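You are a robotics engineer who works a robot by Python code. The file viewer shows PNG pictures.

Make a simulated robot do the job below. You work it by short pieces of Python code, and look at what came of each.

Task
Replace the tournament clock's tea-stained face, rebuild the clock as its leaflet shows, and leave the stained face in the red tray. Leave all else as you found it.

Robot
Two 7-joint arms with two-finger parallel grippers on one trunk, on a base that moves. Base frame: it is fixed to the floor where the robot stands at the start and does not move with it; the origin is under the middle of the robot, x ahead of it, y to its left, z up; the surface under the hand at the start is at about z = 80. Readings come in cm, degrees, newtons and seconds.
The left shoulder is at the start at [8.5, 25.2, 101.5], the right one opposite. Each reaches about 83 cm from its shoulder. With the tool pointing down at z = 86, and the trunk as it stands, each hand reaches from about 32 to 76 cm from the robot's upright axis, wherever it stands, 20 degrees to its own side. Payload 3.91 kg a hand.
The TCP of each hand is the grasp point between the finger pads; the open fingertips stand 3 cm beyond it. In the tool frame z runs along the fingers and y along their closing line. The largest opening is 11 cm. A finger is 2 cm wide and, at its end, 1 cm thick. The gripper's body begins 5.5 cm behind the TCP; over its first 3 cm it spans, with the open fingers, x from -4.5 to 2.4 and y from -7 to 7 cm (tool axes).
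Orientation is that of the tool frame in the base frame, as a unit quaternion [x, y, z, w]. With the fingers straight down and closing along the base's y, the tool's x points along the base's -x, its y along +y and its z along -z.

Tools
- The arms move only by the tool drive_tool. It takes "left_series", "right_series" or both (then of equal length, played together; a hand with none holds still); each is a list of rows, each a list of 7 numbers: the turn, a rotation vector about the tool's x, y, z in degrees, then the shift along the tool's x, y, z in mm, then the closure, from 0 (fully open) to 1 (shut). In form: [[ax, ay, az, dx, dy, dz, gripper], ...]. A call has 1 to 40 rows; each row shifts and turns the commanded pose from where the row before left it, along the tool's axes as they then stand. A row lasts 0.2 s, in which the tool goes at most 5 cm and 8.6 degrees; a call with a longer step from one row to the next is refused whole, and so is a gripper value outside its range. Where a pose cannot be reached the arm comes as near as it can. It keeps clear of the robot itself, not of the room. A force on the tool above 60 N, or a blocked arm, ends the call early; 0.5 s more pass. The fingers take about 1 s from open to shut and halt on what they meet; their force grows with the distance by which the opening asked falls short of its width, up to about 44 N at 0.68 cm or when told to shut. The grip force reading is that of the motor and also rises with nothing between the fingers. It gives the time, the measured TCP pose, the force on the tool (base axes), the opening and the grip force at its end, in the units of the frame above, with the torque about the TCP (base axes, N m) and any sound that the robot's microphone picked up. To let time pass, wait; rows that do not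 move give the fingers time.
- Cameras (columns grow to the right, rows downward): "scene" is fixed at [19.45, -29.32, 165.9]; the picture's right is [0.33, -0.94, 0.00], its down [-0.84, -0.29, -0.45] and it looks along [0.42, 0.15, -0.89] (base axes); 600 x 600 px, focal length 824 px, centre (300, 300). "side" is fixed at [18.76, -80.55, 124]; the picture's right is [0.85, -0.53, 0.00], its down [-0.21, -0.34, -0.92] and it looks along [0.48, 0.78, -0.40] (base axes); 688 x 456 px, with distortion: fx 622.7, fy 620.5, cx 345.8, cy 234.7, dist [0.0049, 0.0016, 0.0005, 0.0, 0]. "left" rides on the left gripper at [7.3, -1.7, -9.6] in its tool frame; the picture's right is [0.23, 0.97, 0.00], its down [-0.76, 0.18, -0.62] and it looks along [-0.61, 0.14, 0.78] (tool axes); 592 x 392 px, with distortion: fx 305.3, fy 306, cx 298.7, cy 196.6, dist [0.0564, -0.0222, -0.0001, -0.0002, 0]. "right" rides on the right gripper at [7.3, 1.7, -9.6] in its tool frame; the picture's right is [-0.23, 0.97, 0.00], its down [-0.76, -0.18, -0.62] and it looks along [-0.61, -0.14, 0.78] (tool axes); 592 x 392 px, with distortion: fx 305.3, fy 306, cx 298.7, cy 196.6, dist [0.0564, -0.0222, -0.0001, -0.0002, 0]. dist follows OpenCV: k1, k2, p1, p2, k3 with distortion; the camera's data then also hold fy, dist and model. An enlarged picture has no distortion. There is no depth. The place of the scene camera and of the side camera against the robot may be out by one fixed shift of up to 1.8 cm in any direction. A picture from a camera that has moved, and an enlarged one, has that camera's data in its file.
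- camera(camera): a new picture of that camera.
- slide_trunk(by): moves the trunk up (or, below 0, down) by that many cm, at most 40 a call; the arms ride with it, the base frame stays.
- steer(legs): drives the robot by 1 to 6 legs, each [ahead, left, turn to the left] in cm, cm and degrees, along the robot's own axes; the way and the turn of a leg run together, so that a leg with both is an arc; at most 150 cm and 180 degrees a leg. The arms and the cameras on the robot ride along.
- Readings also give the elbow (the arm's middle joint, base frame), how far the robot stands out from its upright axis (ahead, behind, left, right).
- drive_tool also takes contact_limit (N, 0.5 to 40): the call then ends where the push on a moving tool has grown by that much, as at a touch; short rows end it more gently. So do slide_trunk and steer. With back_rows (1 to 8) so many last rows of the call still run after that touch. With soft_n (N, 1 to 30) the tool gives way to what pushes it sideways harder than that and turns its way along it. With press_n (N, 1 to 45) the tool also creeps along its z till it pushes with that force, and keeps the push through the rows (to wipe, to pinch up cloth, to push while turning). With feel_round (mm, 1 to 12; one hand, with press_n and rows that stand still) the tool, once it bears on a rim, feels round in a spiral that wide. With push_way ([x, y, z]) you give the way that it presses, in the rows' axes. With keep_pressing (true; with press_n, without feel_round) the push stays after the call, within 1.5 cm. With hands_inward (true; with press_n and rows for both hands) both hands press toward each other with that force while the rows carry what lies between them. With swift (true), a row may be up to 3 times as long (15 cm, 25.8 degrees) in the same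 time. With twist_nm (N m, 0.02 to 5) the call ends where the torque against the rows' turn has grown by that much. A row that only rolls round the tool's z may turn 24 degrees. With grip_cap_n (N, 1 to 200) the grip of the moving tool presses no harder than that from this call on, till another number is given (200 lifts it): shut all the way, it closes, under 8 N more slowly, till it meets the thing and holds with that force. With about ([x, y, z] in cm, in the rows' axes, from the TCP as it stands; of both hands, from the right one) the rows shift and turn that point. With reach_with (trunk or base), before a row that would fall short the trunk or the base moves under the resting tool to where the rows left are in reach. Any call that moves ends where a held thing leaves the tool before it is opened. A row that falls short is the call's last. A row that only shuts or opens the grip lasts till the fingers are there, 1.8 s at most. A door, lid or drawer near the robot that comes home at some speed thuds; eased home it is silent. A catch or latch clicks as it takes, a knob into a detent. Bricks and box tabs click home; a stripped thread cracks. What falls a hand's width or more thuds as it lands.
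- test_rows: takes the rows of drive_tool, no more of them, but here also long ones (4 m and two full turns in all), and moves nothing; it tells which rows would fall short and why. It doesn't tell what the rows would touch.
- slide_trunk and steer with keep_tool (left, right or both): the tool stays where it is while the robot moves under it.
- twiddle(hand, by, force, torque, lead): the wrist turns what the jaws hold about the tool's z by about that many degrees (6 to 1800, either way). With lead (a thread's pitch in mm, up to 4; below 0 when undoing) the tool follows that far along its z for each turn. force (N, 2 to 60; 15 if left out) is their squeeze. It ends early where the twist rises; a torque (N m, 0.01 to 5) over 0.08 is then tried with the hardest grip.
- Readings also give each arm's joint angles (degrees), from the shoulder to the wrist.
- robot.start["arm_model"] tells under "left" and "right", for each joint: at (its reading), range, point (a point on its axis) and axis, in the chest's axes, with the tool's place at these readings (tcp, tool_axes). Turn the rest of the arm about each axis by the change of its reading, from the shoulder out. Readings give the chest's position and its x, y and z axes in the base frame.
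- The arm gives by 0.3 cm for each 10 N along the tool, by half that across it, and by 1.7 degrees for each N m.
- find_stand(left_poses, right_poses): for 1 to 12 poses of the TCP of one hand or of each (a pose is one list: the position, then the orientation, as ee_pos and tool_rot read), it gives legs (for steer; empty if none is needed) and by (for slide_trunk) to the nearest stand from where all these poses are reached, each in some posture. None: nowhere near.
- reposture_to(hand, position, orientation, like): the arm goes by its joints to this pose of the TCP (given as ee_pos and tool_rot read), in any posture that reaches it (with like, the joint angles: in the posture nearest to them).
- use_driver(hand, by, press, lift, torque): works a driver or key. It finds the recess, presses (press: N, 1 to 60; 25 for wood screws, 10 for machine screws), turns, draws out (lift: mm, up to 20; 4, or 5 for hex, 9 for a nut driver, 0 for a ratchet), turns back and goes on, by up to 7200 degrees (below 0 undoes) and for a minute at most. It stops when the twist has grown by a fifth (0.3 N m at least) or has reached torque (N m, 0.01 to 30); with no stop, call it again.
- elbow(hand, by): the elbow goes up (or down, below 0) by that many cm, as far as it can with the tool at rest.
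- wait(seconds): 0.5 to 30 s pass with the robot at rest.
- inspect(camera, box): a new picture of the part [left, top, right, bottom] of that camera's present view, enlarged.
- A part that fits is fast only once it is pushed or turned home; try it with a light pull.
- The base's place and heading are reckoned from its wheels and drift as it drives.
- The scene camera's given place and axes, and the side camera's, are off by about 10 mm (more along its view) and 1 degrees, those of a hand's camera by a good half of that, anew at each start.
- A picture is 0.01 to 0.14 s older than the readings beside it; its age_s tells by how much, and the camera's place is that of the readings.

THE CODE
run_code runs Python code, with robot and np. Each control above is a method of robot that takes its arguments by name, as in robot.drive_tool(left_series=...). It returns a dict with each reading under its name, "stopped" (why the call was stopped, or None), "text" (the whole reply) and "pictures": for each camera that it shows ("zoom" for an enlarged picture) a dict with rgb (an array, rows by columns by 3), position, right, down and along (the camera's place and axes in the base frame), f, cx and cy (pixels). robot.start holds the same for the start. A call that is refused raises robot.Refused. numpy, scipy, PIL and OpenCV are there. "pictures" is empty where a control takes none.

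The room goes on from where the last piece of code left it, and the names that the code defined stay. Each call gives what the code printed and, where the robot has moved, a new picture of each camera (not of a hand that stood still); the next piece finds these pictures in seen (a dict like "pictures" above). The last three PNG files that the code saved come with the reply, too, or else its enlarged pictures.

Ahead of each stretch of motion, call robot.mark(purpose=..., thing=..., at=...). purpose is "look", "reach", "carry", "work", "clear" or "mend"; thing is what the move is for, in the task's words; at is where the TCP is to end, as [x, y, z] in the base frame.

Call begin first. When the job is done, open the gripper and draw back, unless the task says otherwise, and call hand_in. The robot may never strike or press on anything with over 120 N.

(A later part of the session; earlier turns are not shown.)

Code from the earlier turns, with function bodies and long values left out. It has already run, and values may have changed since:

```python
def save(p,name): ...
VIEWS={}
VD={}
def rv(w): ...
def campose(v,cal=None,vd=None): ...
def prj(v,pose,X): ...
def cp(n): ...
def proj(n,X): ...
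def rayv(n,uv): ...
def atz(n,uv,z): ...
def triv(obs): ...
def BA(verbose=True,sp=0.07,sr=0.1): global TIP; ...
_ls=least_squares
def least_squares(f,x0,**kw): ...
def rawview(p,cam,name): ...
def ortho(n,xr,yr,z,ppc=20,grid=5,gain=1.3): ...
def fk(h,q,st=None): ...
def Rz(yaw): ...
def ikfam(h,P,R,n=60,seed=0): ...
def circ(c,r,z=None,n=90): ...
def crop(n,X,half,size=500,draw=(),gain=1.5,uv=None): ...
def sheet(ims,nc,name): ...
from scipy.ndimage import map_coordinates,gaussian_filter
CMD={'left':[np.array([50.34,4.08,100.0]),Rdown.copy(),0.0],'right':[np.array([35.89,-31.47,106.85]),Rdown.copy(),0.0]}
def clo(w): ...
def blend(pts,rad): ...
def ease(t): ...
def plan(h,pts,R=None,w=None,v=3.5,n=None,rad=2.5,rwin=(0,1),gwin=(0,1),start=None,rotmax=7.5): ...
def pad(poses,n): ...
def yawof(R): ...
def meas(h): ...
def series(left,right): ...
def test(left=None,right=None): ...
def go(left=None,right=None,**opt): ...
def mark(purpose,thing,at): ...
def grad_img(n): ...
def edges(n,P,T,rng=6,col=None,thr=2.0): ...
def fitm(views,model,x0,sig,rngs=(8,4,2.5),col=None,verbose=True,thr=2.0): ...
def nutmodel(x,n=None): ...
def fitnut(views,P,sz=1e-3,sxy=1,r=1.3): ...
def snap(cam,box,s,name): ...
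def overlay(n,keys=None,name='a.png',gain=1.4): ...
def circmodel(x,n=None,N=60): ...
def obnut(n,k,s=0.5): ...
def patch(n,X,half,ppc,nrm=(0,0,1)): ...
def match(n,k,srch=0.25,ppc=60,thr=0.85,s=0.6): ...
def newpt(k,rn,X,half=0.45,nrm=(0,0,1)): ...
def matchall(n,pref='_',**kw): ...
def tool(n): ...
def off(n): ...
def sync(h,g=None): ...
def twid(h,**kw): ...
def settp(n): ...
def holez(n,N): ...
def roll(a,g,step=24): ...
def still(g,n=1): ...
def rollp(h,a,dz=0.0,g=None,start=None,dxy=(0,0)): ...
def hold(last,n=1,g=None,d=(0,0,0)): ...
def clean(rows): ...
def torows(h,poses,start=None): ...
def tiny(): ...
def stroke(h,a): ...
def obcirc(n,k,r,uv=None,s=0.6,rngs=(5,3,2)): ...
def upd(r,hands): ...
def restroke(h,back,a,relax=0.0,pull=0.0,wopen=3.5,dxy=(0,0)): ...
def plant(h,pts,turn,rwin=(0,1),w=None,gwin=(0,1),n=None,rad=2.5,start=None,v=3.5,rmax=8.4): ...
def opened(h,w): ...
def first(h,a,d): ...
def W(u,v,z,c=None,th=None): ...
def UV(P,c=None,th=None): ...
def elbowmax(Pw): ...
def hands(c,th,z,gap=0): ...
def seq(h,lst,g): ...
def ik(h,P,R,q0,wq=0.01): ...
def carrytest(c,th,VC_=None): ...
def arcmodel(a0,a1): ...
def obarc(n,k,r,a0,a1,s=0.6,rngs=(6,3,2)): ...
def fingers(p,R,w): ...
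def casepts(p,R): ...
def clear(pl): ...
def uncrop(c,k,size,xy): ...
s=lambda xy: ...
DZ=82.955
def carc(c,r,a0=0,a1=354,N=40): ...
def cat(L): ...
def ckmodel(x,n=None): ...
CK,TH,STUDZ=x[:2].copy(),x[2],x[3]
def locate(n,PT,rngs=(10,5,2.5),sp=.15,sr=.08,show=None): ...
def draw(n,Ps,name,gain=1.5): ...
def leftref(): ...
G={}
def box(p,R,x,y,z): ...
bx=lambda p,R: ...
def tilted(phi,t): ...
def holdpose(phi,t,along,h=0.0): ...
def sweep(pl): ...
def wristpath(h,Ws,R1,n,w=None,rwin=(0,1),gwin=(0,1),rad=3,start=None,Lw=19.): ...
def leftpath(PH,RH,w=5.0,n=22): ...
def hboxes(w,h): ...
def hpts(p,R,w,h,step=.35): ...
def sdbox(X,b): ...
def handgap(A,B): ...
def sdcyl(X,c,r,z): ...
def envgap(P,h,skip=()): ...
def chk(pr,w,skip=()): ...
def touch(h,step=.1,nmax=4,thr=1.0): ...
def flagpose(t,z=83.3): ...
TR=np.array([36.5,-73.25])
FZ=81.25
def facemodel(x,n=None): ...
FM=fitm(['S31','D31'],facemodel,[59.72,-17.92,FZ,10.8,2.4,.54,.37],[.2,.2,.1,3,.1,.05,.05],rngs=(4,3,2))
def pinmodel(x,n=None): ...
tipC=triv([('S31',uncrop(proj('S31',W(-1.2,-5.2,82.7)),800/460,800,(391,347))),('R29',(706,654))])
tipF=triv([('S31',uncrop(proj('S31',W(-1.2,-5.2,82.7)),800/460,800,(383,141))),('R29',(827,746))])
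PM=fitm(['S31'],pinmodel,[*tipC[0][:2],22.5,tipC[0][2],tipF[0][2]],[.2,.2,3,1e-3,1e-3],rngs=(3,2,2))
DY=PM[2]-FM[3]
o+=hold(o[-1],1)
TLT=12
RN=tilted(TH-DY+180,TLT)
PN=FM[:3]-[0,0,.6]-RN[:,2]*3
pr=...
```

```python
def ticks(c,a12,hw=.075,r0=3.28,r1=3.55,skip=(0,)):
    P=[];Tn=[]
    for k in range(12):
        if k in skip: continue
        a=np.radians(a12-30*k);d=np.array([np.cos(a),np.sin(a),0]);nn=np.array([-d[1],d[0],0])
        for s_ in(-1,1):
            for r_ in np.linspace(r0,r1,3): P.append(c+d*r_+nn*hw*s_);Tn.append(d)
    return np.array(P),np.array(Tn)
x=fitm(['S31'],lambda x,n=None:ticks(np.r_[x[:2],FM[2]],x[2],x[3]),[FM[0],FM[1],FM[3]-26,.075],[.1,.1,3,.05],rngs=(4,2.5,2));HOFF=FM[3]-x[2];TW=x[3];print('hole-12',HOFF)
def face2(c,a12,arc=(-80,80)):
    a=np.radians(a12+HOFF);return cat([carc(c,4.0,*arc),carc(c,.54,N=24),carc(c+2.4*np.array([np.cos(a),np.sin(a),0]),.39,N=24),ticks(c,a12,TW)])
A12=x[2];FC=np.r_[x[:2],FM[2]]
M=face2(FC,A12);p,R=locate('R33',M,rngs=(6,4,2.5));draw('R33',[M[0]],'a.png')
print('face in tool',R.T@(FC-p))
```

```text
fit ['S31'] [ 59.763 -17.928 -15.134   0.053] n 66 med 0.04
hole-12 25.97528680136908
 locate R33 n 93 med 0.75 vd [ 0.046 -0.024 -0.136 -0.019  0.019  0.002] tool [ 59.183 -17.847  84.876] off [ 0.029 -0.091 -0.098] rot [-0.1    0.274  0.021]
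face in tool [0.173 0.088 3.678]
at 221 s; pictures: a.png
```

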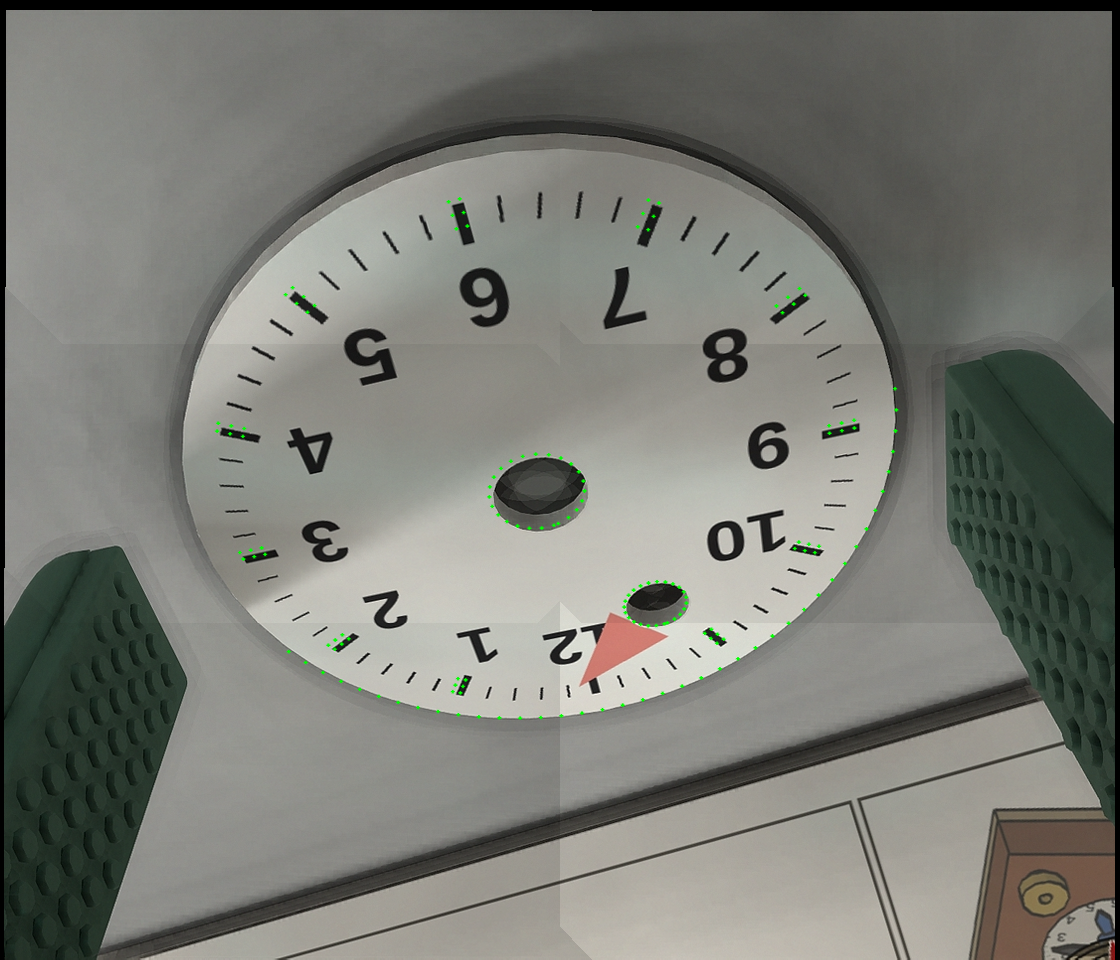

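```python
def tickuv(n,c,Rf,rt=3.38,skip=(0,),prjf=None):
    """centroids of the hour ticks; c centre, Rf columns = (12 direction, 9 direction, up)"""
    prjf=prjf or (lambda X:proj(n,X));im=grad_img(n).mean(2);ks=[];uv=[];g=np.linspace(-1,1,41);H,Wd=im.shape
    for k in range(12):
        if k in skip: continue
        a=np.radians(-30*k);d=Rf@[np.cos(a),np.sin(a),0];t=Rf@[-np.sin(a),np.cos(a),0];X=c+d*rt;ok=True
        for it in range(4):
            Pw=X+g[:,None,None]*.36*d+g[None,:,None]*.17*t;q=prjf(Pw)-.5
            if q.min()<18 or q[...,0].max()>Wd-18 or q[...,1].max()>H-18: ok=False;break
            I=map_coordinates(im,[q[...,1],q[...,0]],order=1);bg=np.percentile(I,75);w=np.clip(1-I/bg-.25,0,None)
            if not .08<(w>.05).mean()<.36: ok=False;break
            X=(Pw*w[...,None]).sum((0,1))/w.sum()
        if ok: ks.append(k);uv.append(prjf(X))
    return ks,np.array(uv)
def Ryaw(a): return rv([0,0,a])
ks,uv=tickuv('S31',FC,Ryaw(A12));Xs=np.array([atz('S31',q,FC[2]) for q in uv]);rr=np.hypot(*(Xs-FC)[:,:2].T);RT=rr.mean();print(ks,rr,Xs.mean(0))
def tickpts(ks): a=np.radians(-30*np.array(ks));return RT*np.stack([np.cos(a),np.sin(a),0*a],1)
def facepose(n,c,Rf,free=(1,1,1,1,1,1),skip=(0,)):
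    """face pose in the world frame of view n"""
    sig=np.where(np.array(free)>0,[1,1,1,10,10,10],1e-4)
    for it in range(3):
        ks,uv=tickuv(n,c,Rf,RT,skip);B=tickpts(ks)
        f=lambda d:np.r_[(proj(n,c+d[:3]+B@(rv(d[3:])@Rf).T)-uv).ravel(),d/sig]
        s_=_ls(f,np.zeros(6),loss='soft_l1',f_scale=.7,x_scale=sig);d=s_.x;c=c+d[:3];Rf=rv(d[3:])@Rf
    print(' face',n,len(ks),'rms %.2f'%np.sqrt(np.mean(s_.fun[:-6]**2)),c,'tilt',np.degrees([Rf[0,2],Rf[1,2]]),'a12 %.2f'%np.degrees(np.arctan2(Rf[1,0],Rf[0,0])))
    return c,Rf
FC,RFc=facepose('S31',FC,Ryaw(A12),(1,1,0,0,0,1));A12=np.degrees(np.arctan2(RFc[1,0],RFc[0,0]))
VD['R33']=np.zeros(6);c,Rf=facepose('R33',FC,RFc);p,R=tool('R33');print('face in tool',R.T@(c-p),'want',RN.T@(FC-PN),'tool is off by',FC-c+off('R33'))
OFFN=FC-c+off('R33')
```

```text
[1, 2, 3, 4, 5, 6, 7, 8, 9, 10, 11] [3.386 3.39  3.402 3.402 3.405 3.406 3.392 3.4   3.412 3.226 3.403] [ 59.452 -17.857  81.24 ]
 face S31 11 rms 1.67 [ 59.756 -17.93   81.24 ] tilt [-0. -0.] a12 -15.15
 face R33 11 rms 2.71 [ 59.834 -17.911  81.315] tilt [ 0.065 -0.04 ] a12 -15.05
face in tool [0.074 0.11  3.761] want [-0.127 -0.007  2.414] tool is off by [-0.095 -0.086 -0.037]
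at 221 s; pictures: none, as the robot has not moved
```

```python
import inspect as _i
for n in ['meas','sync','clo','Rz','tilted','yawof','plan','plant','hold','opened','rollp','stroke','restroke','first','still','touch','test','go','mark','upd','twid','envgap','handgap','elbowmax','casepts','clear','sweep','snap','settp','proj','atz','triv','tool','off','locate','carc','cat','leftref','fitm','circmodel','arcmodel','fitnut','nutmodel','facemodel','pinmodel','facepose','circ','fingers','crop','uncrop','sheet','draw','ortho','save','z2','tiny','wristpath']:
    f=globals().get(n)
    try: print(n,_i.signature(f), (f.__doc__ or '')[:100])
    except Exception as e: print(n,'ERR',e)
print(CMD)
print(PN,RN,OFFN,FC,A12,PM,DY,TLT)
print({k:(np.round(v[0],3),round(yawof(v[1]),2)) for k,v in G.items()})
print(list(VIEWS.keys()))
```

```text
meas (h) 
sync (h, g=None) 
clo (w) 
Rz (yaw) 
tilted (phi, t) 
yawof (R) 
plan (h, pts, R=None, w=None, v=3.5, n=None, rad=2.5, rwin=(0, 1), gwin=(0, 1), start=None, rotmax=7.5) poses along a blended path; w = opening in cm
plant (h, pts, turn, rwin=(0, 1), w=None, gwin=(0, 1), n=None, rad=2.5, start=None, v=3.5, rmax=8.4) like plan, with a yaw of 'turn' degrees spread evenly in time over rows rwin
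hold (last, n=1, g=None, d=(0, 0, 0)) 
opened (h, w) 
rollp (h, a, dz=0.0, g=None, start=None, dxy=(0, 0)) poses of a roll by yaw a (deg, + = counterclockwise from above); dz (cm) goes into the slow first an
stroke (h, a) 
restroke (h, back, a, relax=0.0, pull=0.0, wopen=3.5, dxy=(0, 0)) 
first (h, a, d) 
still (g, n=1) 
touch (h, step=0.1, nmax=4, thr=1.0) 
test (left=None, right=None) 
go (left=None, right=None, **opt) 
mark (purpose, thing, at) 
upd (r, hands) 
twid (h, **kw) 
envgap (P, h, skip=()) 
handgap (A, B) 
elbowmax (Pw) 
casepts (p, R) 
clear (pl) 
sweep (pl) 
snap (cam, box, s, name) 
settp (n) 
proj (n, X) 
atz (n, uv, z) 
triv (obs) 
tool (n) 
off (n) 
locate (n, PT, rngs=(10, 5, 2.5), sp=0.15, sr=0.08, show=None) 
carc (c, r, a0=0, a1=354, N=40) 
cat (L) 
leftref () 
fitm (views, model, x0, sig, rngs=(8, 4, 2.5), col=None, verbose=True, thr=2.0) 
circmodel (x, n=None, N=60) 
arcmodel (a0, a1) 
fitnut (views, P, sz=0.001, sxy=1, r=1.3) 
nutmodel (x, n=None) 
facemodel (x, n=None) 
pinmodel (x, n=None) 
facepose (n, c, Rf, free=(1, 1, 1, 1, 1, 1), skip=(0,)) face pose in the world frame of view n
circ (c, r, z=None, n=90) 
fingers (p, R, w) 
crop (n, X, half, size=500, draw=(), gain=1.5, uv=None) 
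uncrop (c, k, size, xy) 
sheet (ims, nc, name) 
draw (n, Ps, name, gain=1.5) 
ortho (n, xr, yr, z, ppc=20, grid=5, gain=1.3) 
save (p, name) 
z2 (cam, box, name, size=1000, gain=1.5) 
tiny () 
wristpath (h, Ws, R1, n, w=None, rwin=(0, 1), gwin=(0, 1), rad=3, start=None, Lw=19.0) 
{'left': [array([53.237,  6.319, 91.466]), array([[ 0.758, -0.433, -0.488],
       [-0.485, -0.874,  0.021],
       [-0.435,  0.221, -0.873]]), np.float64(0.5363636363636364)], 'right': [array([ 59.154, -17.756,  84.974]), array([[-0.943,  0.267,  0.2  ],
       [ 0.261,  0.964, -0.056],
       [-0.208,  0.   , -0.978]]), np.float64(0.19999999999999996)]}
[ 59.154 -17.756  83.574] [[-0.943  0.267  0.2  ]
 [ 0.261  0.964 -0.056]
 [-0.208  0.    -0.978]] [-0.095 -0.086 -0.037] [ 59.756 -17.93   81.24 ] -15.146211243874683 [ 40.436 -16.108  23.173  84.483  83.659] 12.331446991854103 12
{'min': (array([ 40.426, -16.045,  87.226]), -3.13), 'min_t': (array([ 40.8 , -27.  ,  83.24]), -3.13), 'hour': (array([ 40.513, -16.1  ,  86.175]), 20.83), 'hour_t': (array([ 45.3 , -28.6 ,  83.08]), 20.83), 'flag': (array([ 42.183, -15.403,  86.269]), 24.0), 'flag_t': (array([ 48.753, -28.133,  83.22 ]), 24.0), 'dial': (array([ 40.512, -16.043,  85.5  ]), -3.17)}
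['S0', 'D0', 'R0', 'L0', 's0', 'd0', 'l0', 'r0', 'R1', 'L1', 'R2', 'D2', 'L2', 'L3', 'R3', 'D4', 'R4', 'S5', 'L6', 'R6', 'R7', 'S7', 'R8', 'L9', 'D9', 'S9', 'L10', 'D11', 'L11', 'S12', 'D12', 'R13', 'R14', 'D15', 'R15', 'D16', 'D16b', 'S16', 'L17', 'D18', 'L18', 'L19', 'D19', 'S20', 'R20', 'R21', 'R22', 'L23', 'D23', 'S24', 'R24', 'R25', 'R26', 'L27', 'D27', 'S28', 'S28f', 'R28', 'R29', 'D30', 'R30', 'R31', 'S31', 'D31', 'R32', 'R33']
at 221 s; pictures: none, as the robot has not moved
```

```python
r=robot.camera(camera='right'); save(r['pictures']['right'],'/tmp/a.png') if False else None
from PIL import Image
Image.fromarray(r['pictures']['right']['rgb']).resize((1184,784)).save('/tmp/a.png')
r=robot.camera(camera='scene'); Image.fromarray(r['pictures']['scene']['rgb']).resize((1000,1000)).save('/tmp/b.png')
r=robot.camera(camera='side'); Image.fromarray(r['pictures']['side']['rgb']).resize((1376,912)).save('/tmp/c.png')
import dis
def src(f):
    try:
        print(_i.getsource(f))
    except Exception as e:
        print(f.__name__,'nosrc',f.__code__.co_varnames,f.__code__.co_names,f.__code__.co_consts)
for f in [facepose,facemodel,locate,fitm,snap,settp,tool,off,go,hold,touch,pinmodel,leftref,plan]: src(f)
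```

```text
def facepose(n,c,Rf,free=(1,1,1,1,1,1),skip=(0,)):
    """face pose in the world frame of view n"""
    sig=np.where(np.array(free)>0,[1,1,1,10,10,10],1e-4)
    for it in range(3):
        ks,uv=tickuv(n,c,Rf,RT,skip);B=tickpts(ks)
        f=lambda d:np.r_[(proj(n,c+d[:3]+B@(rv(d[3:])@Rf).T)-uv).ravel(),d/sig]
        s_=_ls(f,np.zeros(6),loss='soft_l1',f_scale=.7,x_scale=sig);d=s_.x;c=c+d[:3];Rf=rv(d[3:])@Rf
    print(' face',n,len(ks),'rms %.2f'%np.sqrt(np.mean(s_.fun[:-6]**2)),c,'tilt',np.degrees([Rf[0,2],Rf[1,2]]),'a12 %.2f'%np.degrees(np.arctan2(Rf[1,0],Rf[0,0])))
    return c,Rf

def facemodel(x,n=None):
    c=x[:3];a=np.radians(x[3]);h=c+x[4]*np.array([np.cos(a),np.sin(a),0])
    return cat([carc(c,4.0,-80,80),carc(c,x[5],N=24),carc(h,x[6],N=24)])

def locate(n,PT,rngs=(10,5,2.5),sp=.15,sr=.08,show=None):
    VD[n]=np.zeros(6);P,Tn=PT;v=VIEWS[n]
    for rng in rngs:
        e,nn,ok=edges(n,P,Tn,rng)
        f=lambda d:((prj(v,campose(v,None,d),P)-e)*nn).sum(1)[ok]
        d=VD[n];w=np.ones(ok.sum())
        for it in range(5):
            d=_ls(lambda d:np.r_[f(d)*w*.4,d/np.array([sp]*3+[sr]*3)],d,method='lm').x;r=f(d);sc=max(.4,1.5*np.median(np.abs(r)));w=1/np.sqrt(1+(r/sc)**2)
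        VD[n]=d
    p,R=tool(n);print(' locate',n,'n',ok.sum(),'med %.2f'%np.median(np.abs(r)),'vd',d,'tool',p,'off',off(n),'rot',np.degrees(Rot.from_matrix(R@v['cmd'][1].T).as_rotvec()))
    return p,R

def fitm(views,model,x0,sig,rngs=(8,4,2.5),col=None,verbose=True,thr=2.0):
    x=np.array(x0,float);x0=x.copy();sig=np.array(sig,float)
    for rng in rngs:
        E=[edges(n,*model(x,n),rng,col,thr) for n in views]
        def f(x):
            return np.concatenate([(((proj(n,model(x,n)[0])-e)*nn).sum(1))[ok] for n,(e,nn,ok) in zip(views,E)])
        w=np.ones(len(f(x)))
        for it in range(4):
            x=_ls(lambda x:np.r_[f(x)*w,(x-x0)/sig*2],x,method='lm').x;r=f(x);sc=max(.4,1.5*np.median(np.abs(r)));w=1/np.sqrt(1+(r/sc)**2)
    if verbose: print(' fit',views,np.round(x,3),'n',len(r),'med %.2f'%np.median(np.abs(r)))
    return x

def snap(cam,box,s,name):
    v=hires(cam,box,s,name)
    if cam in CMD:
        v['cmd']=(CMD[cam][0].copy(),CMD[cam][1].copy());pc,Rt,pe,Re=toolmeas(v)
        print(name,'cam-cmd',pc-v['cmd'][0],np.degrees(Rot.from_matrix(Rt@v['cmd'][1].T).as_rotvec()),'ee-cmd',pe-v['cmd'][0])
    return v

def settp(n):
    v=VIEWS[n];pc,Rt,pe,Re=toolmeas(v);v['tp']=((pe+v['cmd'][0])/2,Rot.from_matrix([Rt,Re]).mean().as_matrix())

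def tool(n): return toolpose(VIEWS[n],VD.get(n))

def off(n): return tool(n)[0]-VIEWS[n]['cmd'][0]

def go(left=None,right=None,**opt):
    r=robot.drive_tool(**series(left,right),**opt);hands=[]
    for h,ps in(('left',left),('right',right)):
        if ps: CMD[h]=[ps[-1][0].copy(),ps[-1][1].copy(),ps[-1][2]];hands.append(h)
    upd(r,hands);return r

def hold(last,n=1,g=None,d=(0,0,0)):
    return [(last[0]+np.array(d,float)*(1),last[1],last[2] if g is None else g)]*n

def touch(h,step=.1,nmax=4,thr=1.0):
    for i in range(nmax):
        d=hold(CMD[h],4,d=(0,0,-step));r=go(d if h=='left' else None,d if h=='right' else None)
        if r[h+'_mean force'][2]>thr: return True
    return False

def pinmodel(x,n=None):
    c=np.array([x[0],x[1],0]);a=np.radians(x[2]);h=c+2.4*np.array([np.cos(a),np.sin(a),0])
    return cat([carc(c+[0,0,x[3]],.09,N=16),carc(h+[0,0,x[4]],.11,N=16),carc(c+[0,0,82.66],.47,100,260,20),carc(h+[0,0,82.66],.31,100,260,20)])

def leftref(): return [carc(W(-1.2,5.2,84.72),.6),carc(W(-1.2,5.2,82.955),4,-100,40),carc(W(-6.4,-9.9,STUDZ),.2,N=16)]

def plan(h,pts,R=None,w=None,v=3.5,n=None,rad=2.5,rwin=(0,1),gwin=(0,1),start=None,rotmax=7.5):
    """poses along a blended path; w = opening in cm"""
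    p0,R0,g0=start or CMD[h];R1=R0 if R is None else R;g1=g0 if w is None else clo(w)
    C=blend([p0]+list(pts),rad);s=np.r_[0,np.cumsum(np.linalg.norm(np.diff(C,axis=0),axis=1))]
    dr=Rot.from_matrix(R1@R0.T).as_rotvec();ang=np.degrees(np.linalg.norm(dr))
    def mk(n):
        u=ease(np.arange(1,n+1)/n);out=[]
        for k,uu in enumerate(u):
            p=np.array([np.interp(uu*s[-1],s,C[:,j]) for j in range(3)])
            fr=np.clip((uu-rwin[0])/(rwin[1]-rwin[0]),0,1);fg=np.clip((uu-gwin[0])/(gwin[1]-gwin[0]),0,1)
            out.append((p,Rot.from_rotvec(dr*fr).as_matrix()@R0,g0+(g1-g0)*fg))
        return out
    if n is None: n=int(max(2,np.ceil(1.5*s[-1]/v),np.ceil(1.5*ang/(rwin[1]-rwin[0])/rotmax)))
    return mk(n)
at 221 s; pictures: a.png, b.png, c.png
```

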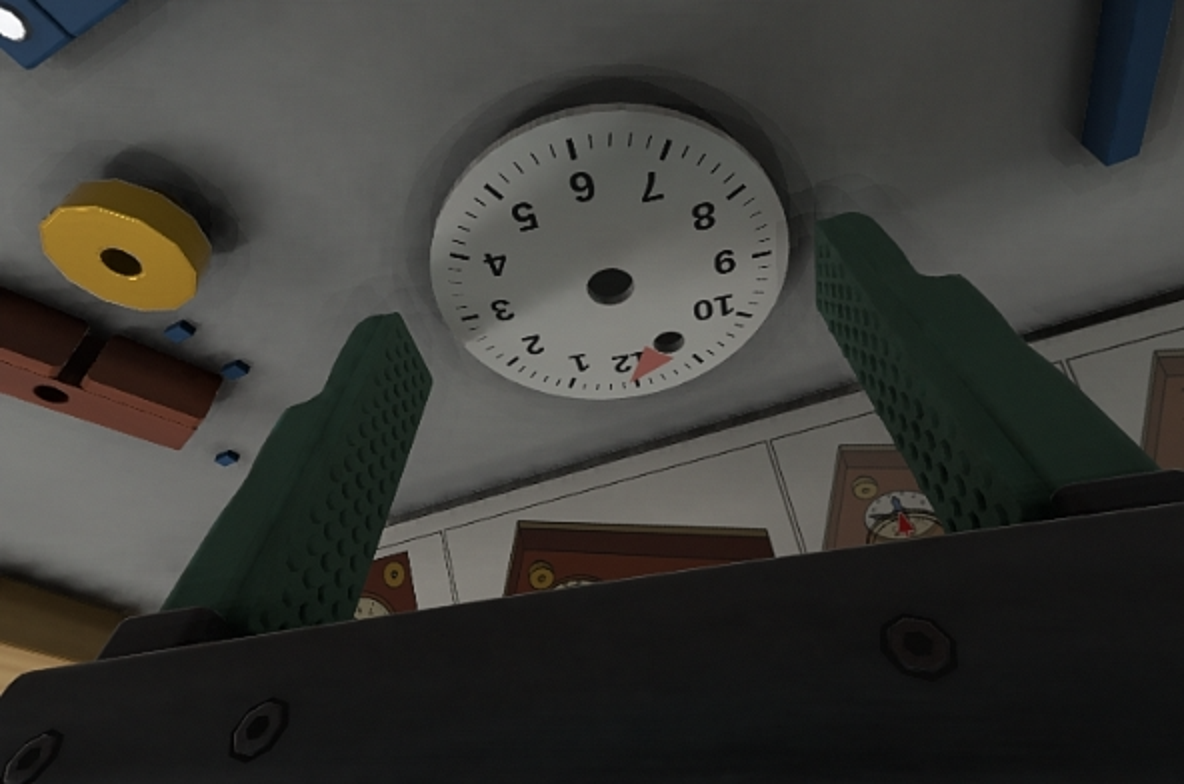

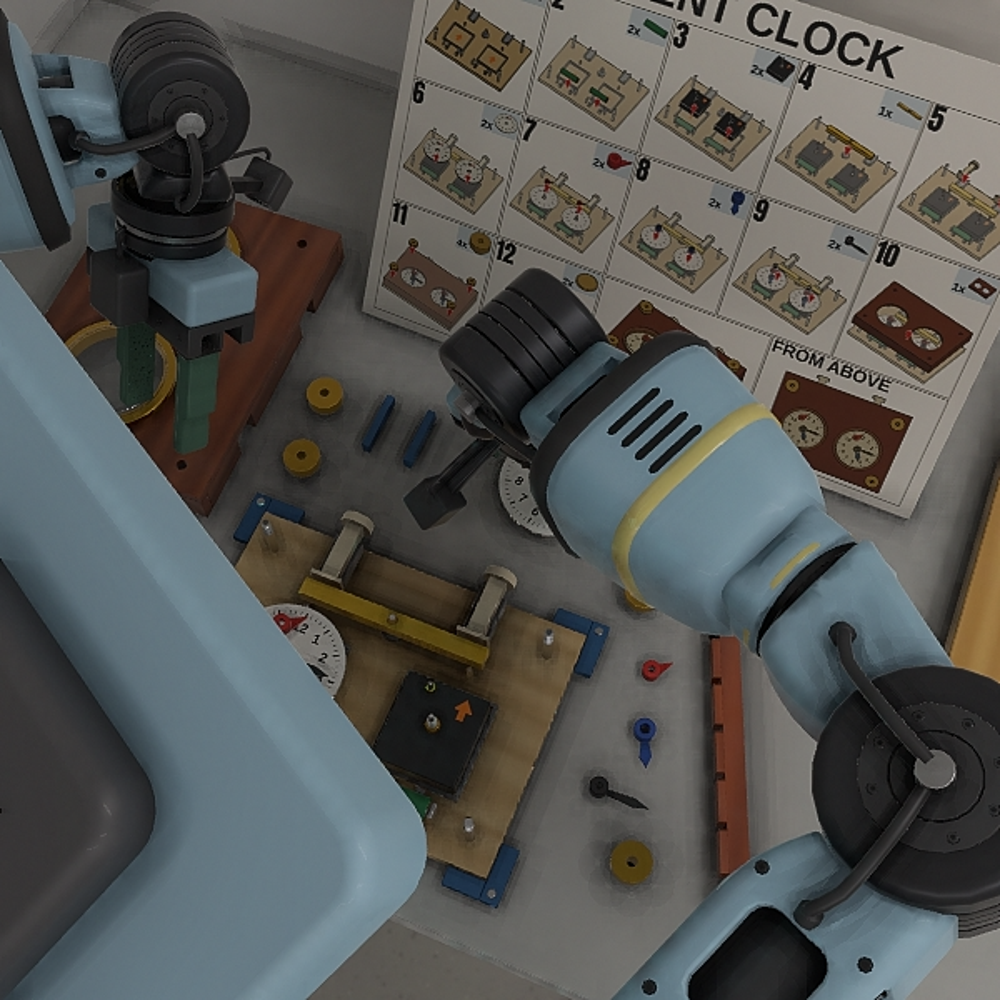

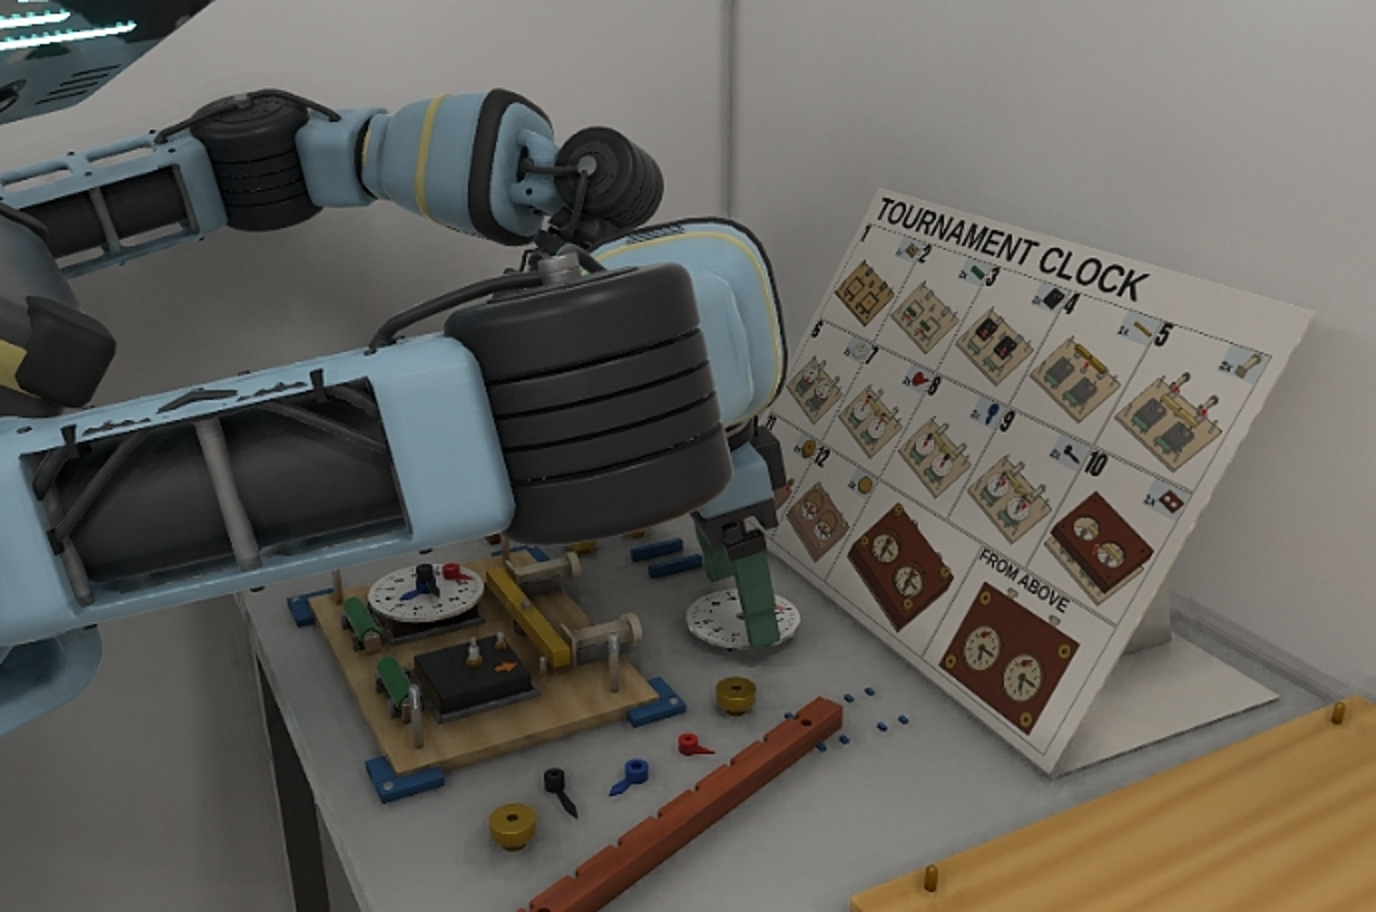

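```python
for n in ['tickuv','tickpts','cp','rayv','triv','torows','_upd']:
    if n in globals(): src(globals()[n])
RT=3.40
Rf0=rv([0,0,A12])
c,Rf=facepose('R33',FC.copy(),Rf0,free=(1,1,0,0,0,1),skip=(0,10))
p,R=tool('R33');print(p,off('R33'))
print('face in tool at grasp', (c-PN)@RN)
print(fingers(PN,RN,8.6))
Rp=tilted(TH+180,12)
# pose at placing
loc=(c-PN)@RN
Pp=np.r_[PM[:2],DZ]-Rp@loc
print(Pp, np.array([np.r_[UV(q),q[2]] if len(UV(q))==2 else UV(q) for q in fingers(Pp,Rp,8.6)]))
```

```text
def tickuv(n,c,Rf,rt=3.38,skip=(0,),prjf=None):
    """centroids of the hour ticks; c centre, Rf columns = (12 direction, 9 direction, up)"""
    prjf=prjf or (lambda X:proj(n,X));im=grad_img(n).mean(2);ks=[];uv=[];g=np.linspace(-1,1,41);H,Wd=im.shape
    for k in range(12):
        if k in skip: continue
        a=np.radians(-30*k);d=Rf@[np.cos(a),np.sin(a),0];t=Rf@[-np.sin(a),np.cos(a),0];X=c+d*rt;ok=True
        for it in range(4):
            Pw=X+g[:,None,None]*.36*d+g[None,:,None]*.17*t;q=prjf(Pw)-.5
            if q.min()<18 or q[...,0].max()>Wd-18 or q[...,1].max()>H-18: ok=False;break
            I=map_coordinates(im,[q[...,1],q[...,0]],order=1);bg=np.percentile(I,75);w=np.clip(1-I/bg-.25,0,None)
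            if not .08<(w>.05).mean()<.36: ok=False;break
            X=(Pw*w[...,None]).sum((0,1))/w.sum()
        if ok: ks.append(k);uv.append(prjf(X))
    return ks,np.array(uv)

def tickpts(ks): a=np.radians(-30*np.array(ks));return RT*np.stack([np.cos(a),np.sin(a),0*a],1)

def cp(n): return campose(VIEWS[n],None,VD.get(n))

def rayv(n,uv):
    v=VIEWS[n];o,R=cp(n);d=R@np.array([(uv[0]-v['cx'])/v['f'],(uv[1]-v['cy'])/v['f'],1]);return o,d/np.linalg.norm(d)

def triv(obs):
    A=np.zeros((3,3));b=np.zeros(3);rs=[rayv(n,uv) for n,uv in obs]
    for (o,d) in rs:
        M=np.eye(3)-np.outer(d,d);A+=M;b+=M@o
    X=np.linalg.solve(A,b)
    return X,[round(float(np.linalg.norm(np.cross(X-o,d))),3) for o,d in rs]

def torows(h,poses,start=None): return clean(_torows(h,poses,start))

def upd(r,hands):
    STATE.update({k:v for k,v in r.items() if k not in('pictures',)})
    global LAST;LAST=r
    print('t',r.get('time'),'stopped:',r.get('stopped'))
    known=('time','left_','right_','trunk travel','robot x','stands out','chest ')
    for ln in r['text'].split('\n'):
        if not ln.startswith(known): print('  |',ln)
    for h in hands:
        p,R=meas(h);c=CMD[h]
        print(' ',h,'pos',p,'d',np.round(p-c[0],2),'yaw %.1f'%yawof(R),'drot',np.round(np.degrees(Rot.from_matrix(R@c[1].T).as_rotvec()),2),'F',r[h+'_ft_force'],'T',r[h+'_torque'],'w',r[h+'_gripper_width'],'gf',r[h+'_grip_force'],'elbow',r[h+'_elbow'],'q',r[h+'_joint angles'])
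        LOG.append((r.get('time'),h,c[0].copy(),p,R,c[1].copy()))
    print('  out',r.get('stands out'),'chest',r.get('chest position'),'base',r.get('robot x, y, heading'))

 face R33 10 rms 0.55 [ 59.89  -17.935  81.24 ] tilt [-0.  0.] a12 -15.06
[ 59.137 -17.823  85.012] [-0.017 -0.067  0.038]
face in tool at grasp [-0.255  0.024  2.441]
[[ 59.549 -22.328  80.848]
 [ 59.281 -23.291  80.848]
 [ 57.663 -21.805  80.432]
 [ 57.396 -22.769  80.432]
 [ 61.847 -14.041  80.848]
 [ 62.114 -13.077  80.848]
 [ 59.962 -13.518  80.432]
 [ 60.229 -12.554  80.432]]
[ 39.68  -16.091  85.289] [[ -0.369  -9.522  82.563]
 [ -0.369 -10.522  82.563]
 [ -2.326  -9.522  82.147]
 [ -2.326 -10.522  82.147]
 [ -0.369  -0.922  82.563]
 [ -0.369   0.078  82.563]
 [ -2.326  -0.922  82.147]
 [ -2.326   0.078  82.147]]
at 221 s; pictures: none, as the robot has not moved
```

```python
p,R=tool('R33');rel=(c-p)@R;print('face in tool now',rel)
tgt=CMD['right'][0]+R@np.array([rel[0],rel[1],0])*0
# want face at tool (x=-0.12.., y=0) after descending
want=(FC-PN)@RN;print('want',want)
d=R@(rel-want);print('shift',d)
tgt=CMD['right'][0]+d;print(tgt,PN-OFFN)
tgt=(tgt+(PN-OFFN))/2
mark('reach','new face',tgt)
pl=plan('right',[tgt],R=RN,w=8.6,n=4)
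r=go(right=pl+hold(pl[-1],1)+hold(pl[-1],1,g=1.0)+hold(pl[-1],2,g=1.0),grip_cap_n=16)
v=snap('right',[130,0,592,250],4,'R34');settp('R34')
c2,Rf2=facepose('R34',c.copy(),Rf,skip=(0,10));p,R=tool('R34');print((c2-p)@R)
draw('R34',[circ(c2,4)],'a.png')
```

```text
face in tool now [0.03  0.103 3.847]
want [-0.127 -0.007  2.414]
shift [ 0.162  0.065 -1.435]
[ 59.316 -17.691  83.539] [ 59.249 -17.671  83.611]
t 223.8 stopped: None
  | right joints allow a turn about the tool's z of: [270.0, -70.0]
  right pos [ 59.25 -17.8   83.54] d [-0.03 -0.12 -0.04] yaw -15.4 drot [-0.11  0.09  0.12] F [0.0, -0.9, 0.6] T [-0.02, -0.02, -0.03] w 7.87 gf 12.7 elbow [37.44, -40.82, 107.63] q [-42.7, 146.7, 72.8, 94.8, -92.0, 76.2, -103.1]
  out [68.7, 31.8, 35.6, 48.5] chest [6.79, -0.06, 103.08] base [0.06, -0.07, 0.1]
  mean right [0.2, -0.05, 0.69]
R34 cam-cmd [-0.033 -0.108  0.032] [-0.219  0.039  0.08 ] ee-cmd [-0.033 -0.119 -0.035]
 face R34 10 rms 0.31 [ 59.867 -17.928  81.203] tilt [-0.078 -0.066] a12 -15.03
[-0.127 -0.014  2.434]
at 224 s; pictures: scene, right, side, a.png
```

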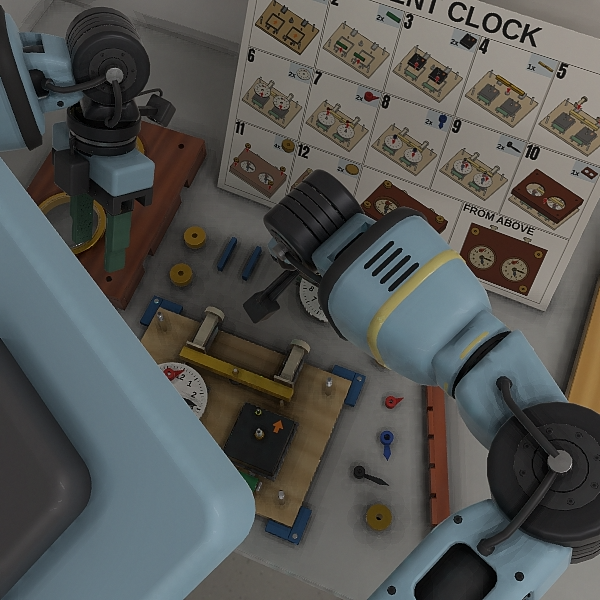

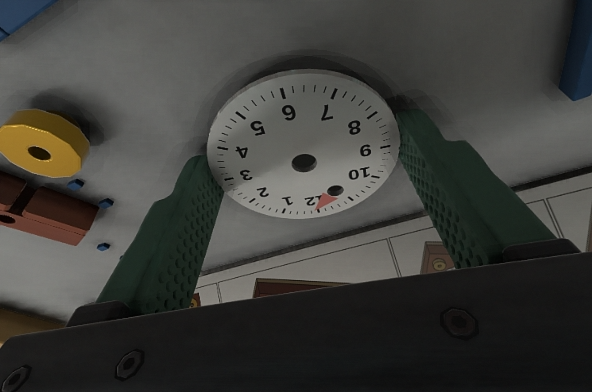

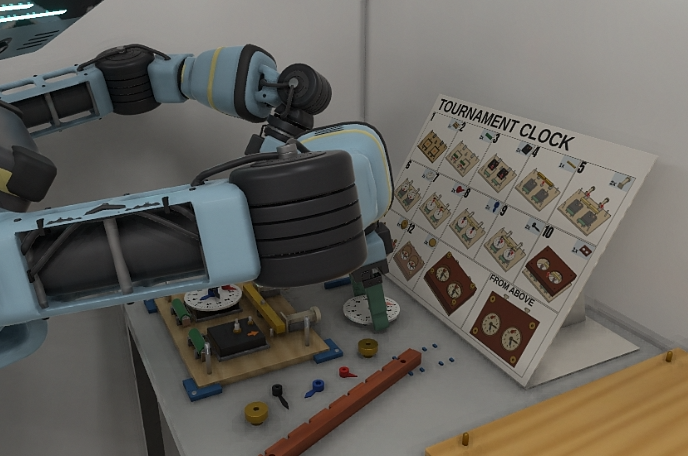

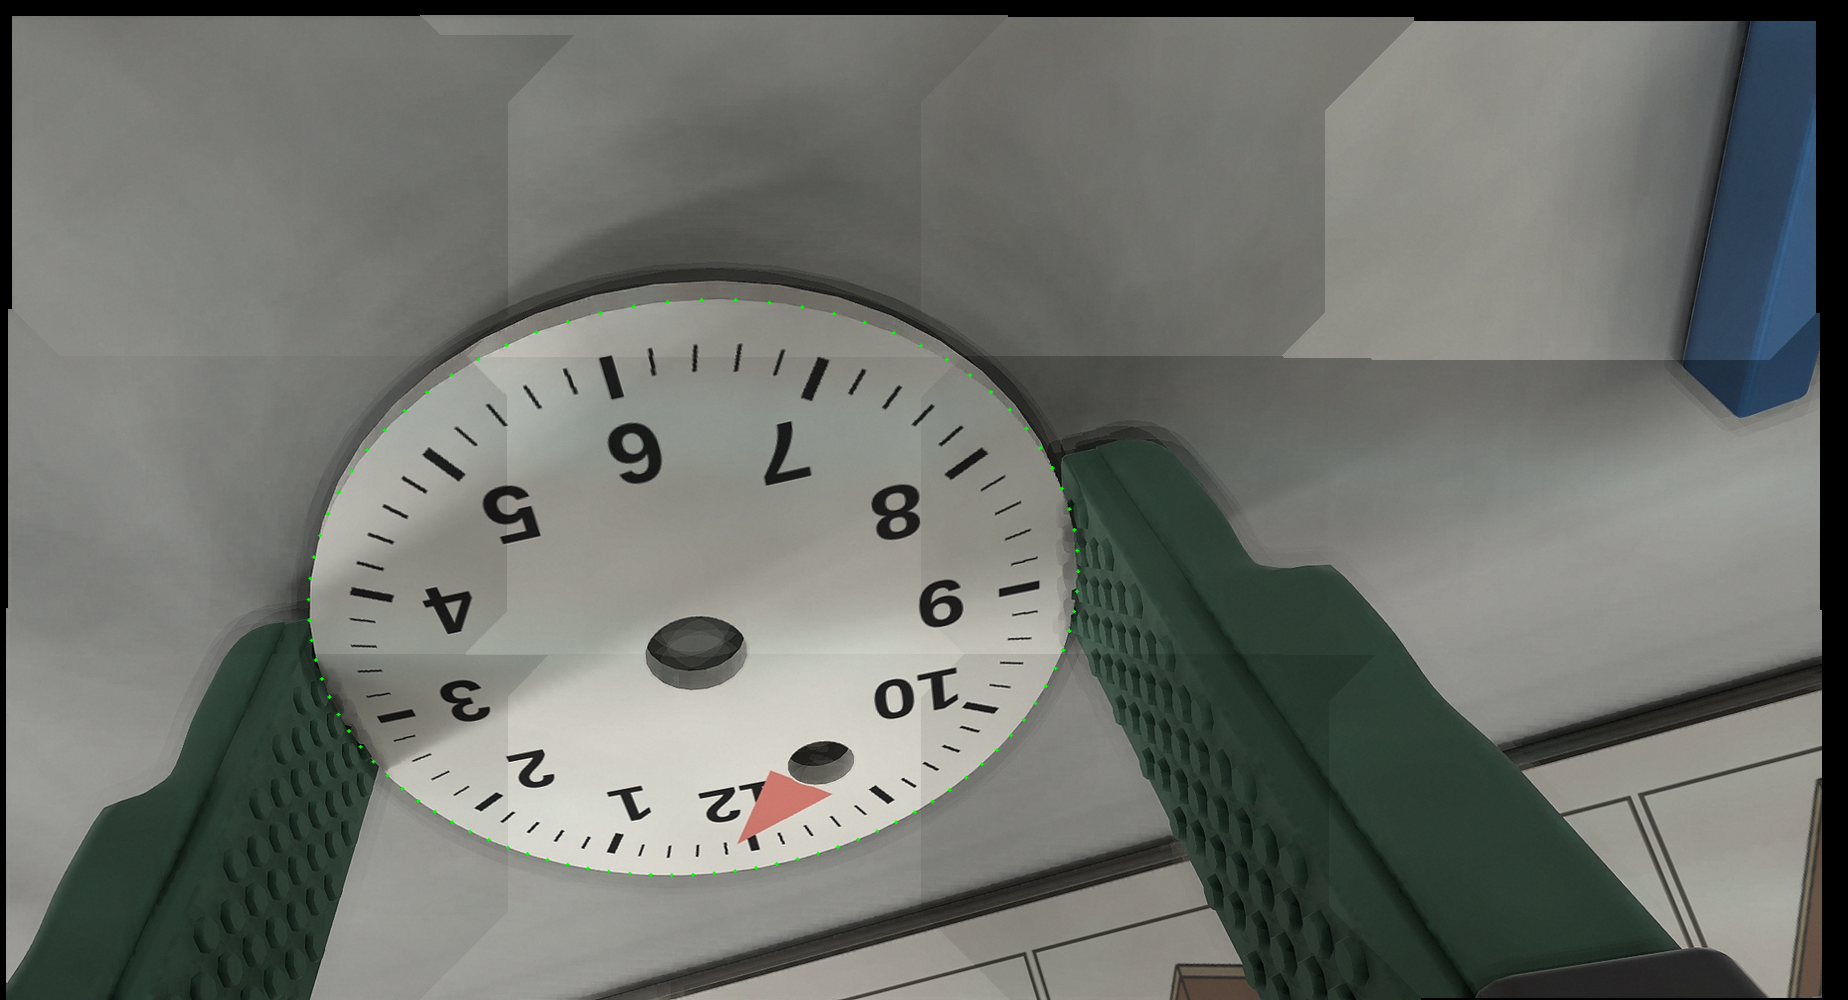

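```python
FL_=((c2-p)@R, R.T@Rf2)   # face in tool
snap('side',[170,290,300,380],6,'D34');snap('scene',[200,380,320,500],6,'S34')
A=np.r_[PM[:2],83.3];ims=[]
for n,hf in (('D34',110),('S34',130),('R29',260),('R30',260),('R31',260),('R32',200)):
    try:
        q=proj(n,A+[1,.4,0]);print(n,q,VIEWS[n]['rgb'].shape)
        ims.append(crop(n,A+[1,.4,0],hf,600,gain=2.0))
    except Exception as e: print(n,e)
sheet(ims,3,'a.png')
```

```text
D34 [439.757 201.856] (540, 780, 3)
S34 [354.104 258.285] (720, 720, 3)
R29 [759.17  661.715] (1000, 1848, 3)
R30 [466.7   542.528] (800, 880, 3)
R31 [  93.399 2689.503] (650, 775, 3)
R32 [ 185.015 1863.88 ] (650, 775, 3)
at 224 s; pictures: a.png
```

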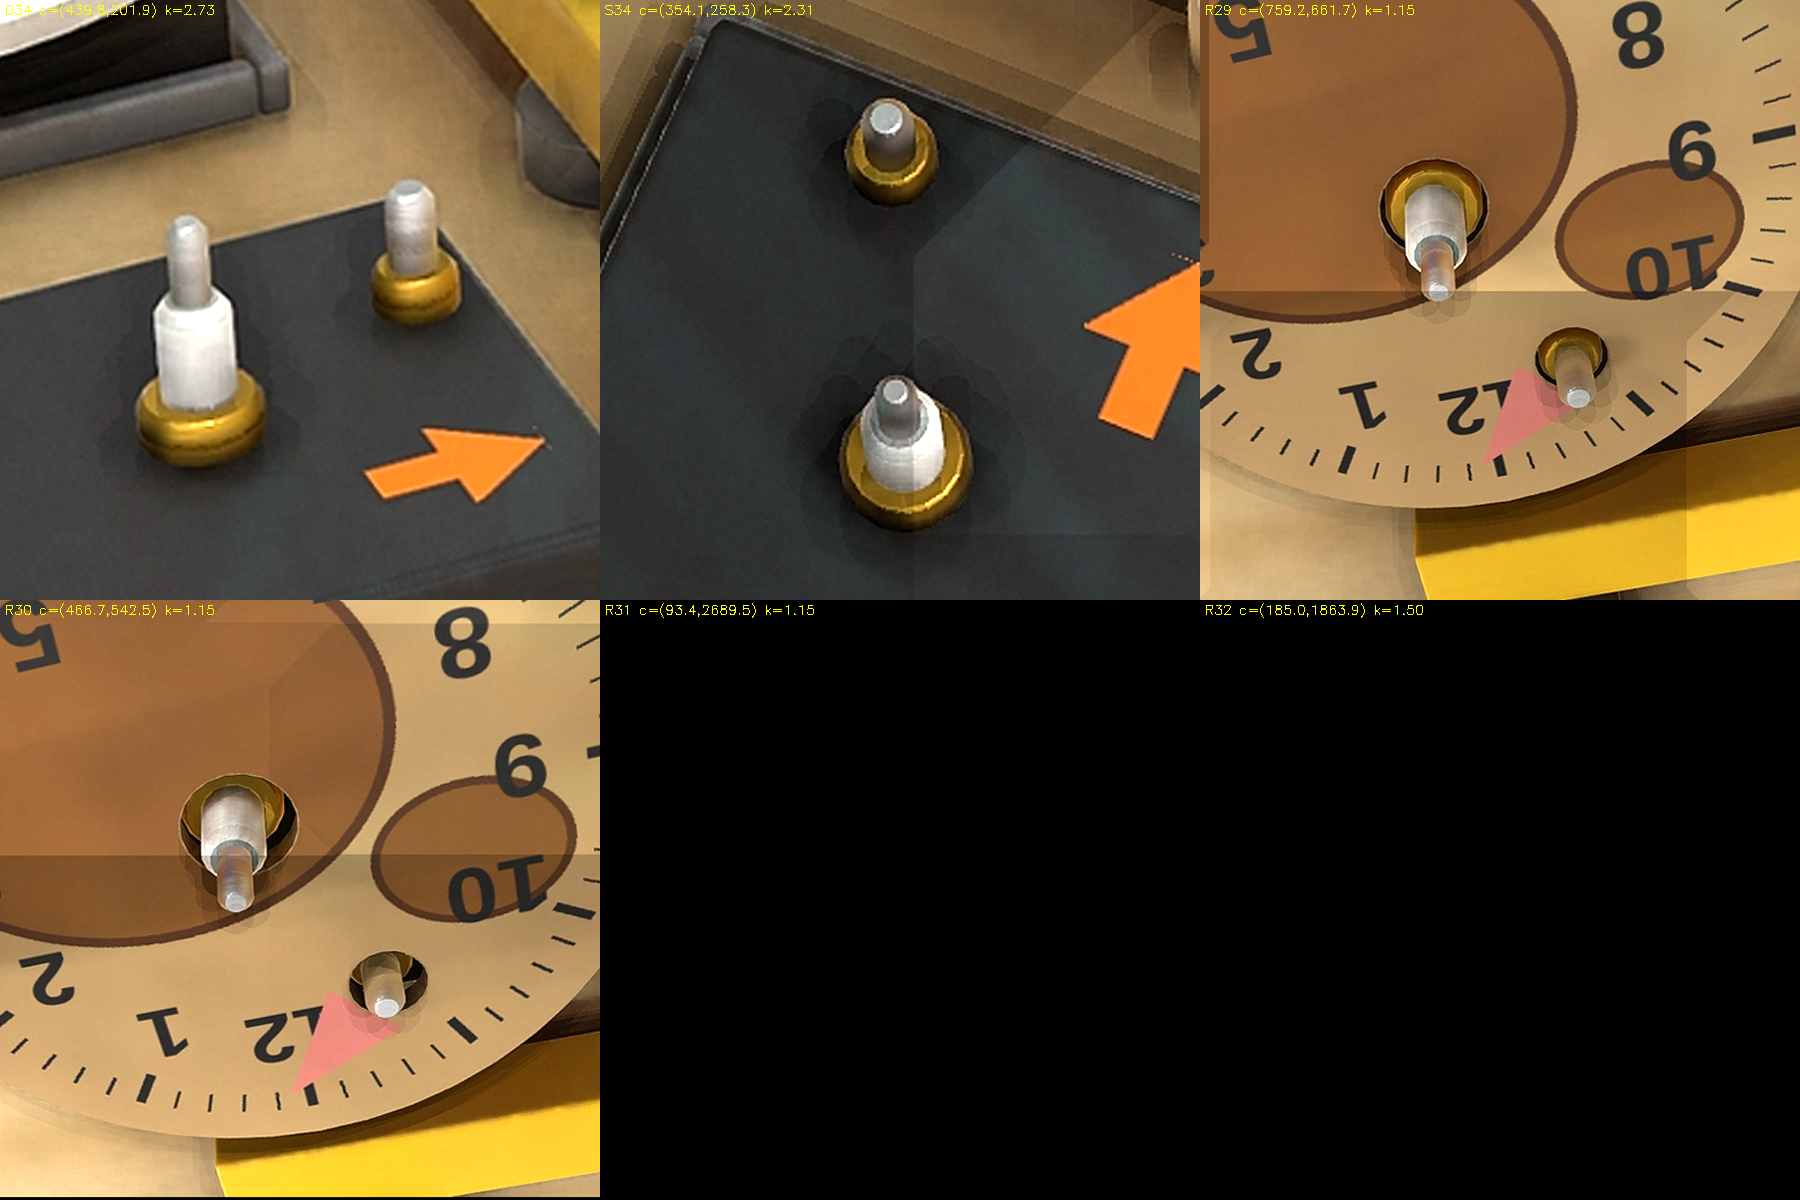

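```python
a12=PM[2]-HOFF;print('a12 target',a12)
Rt=rv([0,0,a12])@FL_[1].T
Pseat=np.r_[PM[:2],DZ]-Rt@FL_[0]
offg=np.array([-.06,-.08,0])
hov=Pseat-offg+[0,0,2.3]
p0=CMD['right'][0]
pl=plan('right',[p0+[-0.3,0,6.0],np.r_[hov[:2],p0[2]+6.0],hov],R=Rt,rad=[3,2.5],rwin=(.15,.85),n=13)
for q in pl:
    fc=q[0]+q[1]@FL_[0];print(np.round(fc,2),envgap((q[0],q[1],clo(7.9)),'right',skip=('face','dialR','hubR','flagR','fbl')))
t=test(right=pl)
```

```text
a12 target -2.802107624601174
[ 59.86 -17.86  81.65] ('table', np.float64(0.76))
[ 59.81 -17.86  82.83] ('table', np.float64(1.94))
[ 59.7  -17.86  84.64] ('table', np.float64(3.75))
[ 58.7  -17.77  86.62] ('pFR', np.float64(5.05))
[ 56.2  -17.53  87.22] ('plung', np.float64(4.62))
[ 53.37 -17.25  87.22] ('plung', np.float64(2.91))
[ 50.47 -16.97  87.22] ('stud2', np.float64(1.52))
[ 47.64 -16.7   87.22] ('stud2', np.float64(1.57))
[ 45.01 -16.45  87.22] ('stud2', np.float64(2.54))
[ 42.73 -16.23  87.21] ('rocker', np.float64(3.79))
[ 41.03 -16.08  86.71] ('dialL', np.float64(3.25))
[ 40.51 -16.03  85.68] ('dialL', np.float64(2.39))
[ 40.5  -16.03  85.26] ('dialL', np.float64(2.07))
every row is in reach
at 224 s; pictures: scene, side
```

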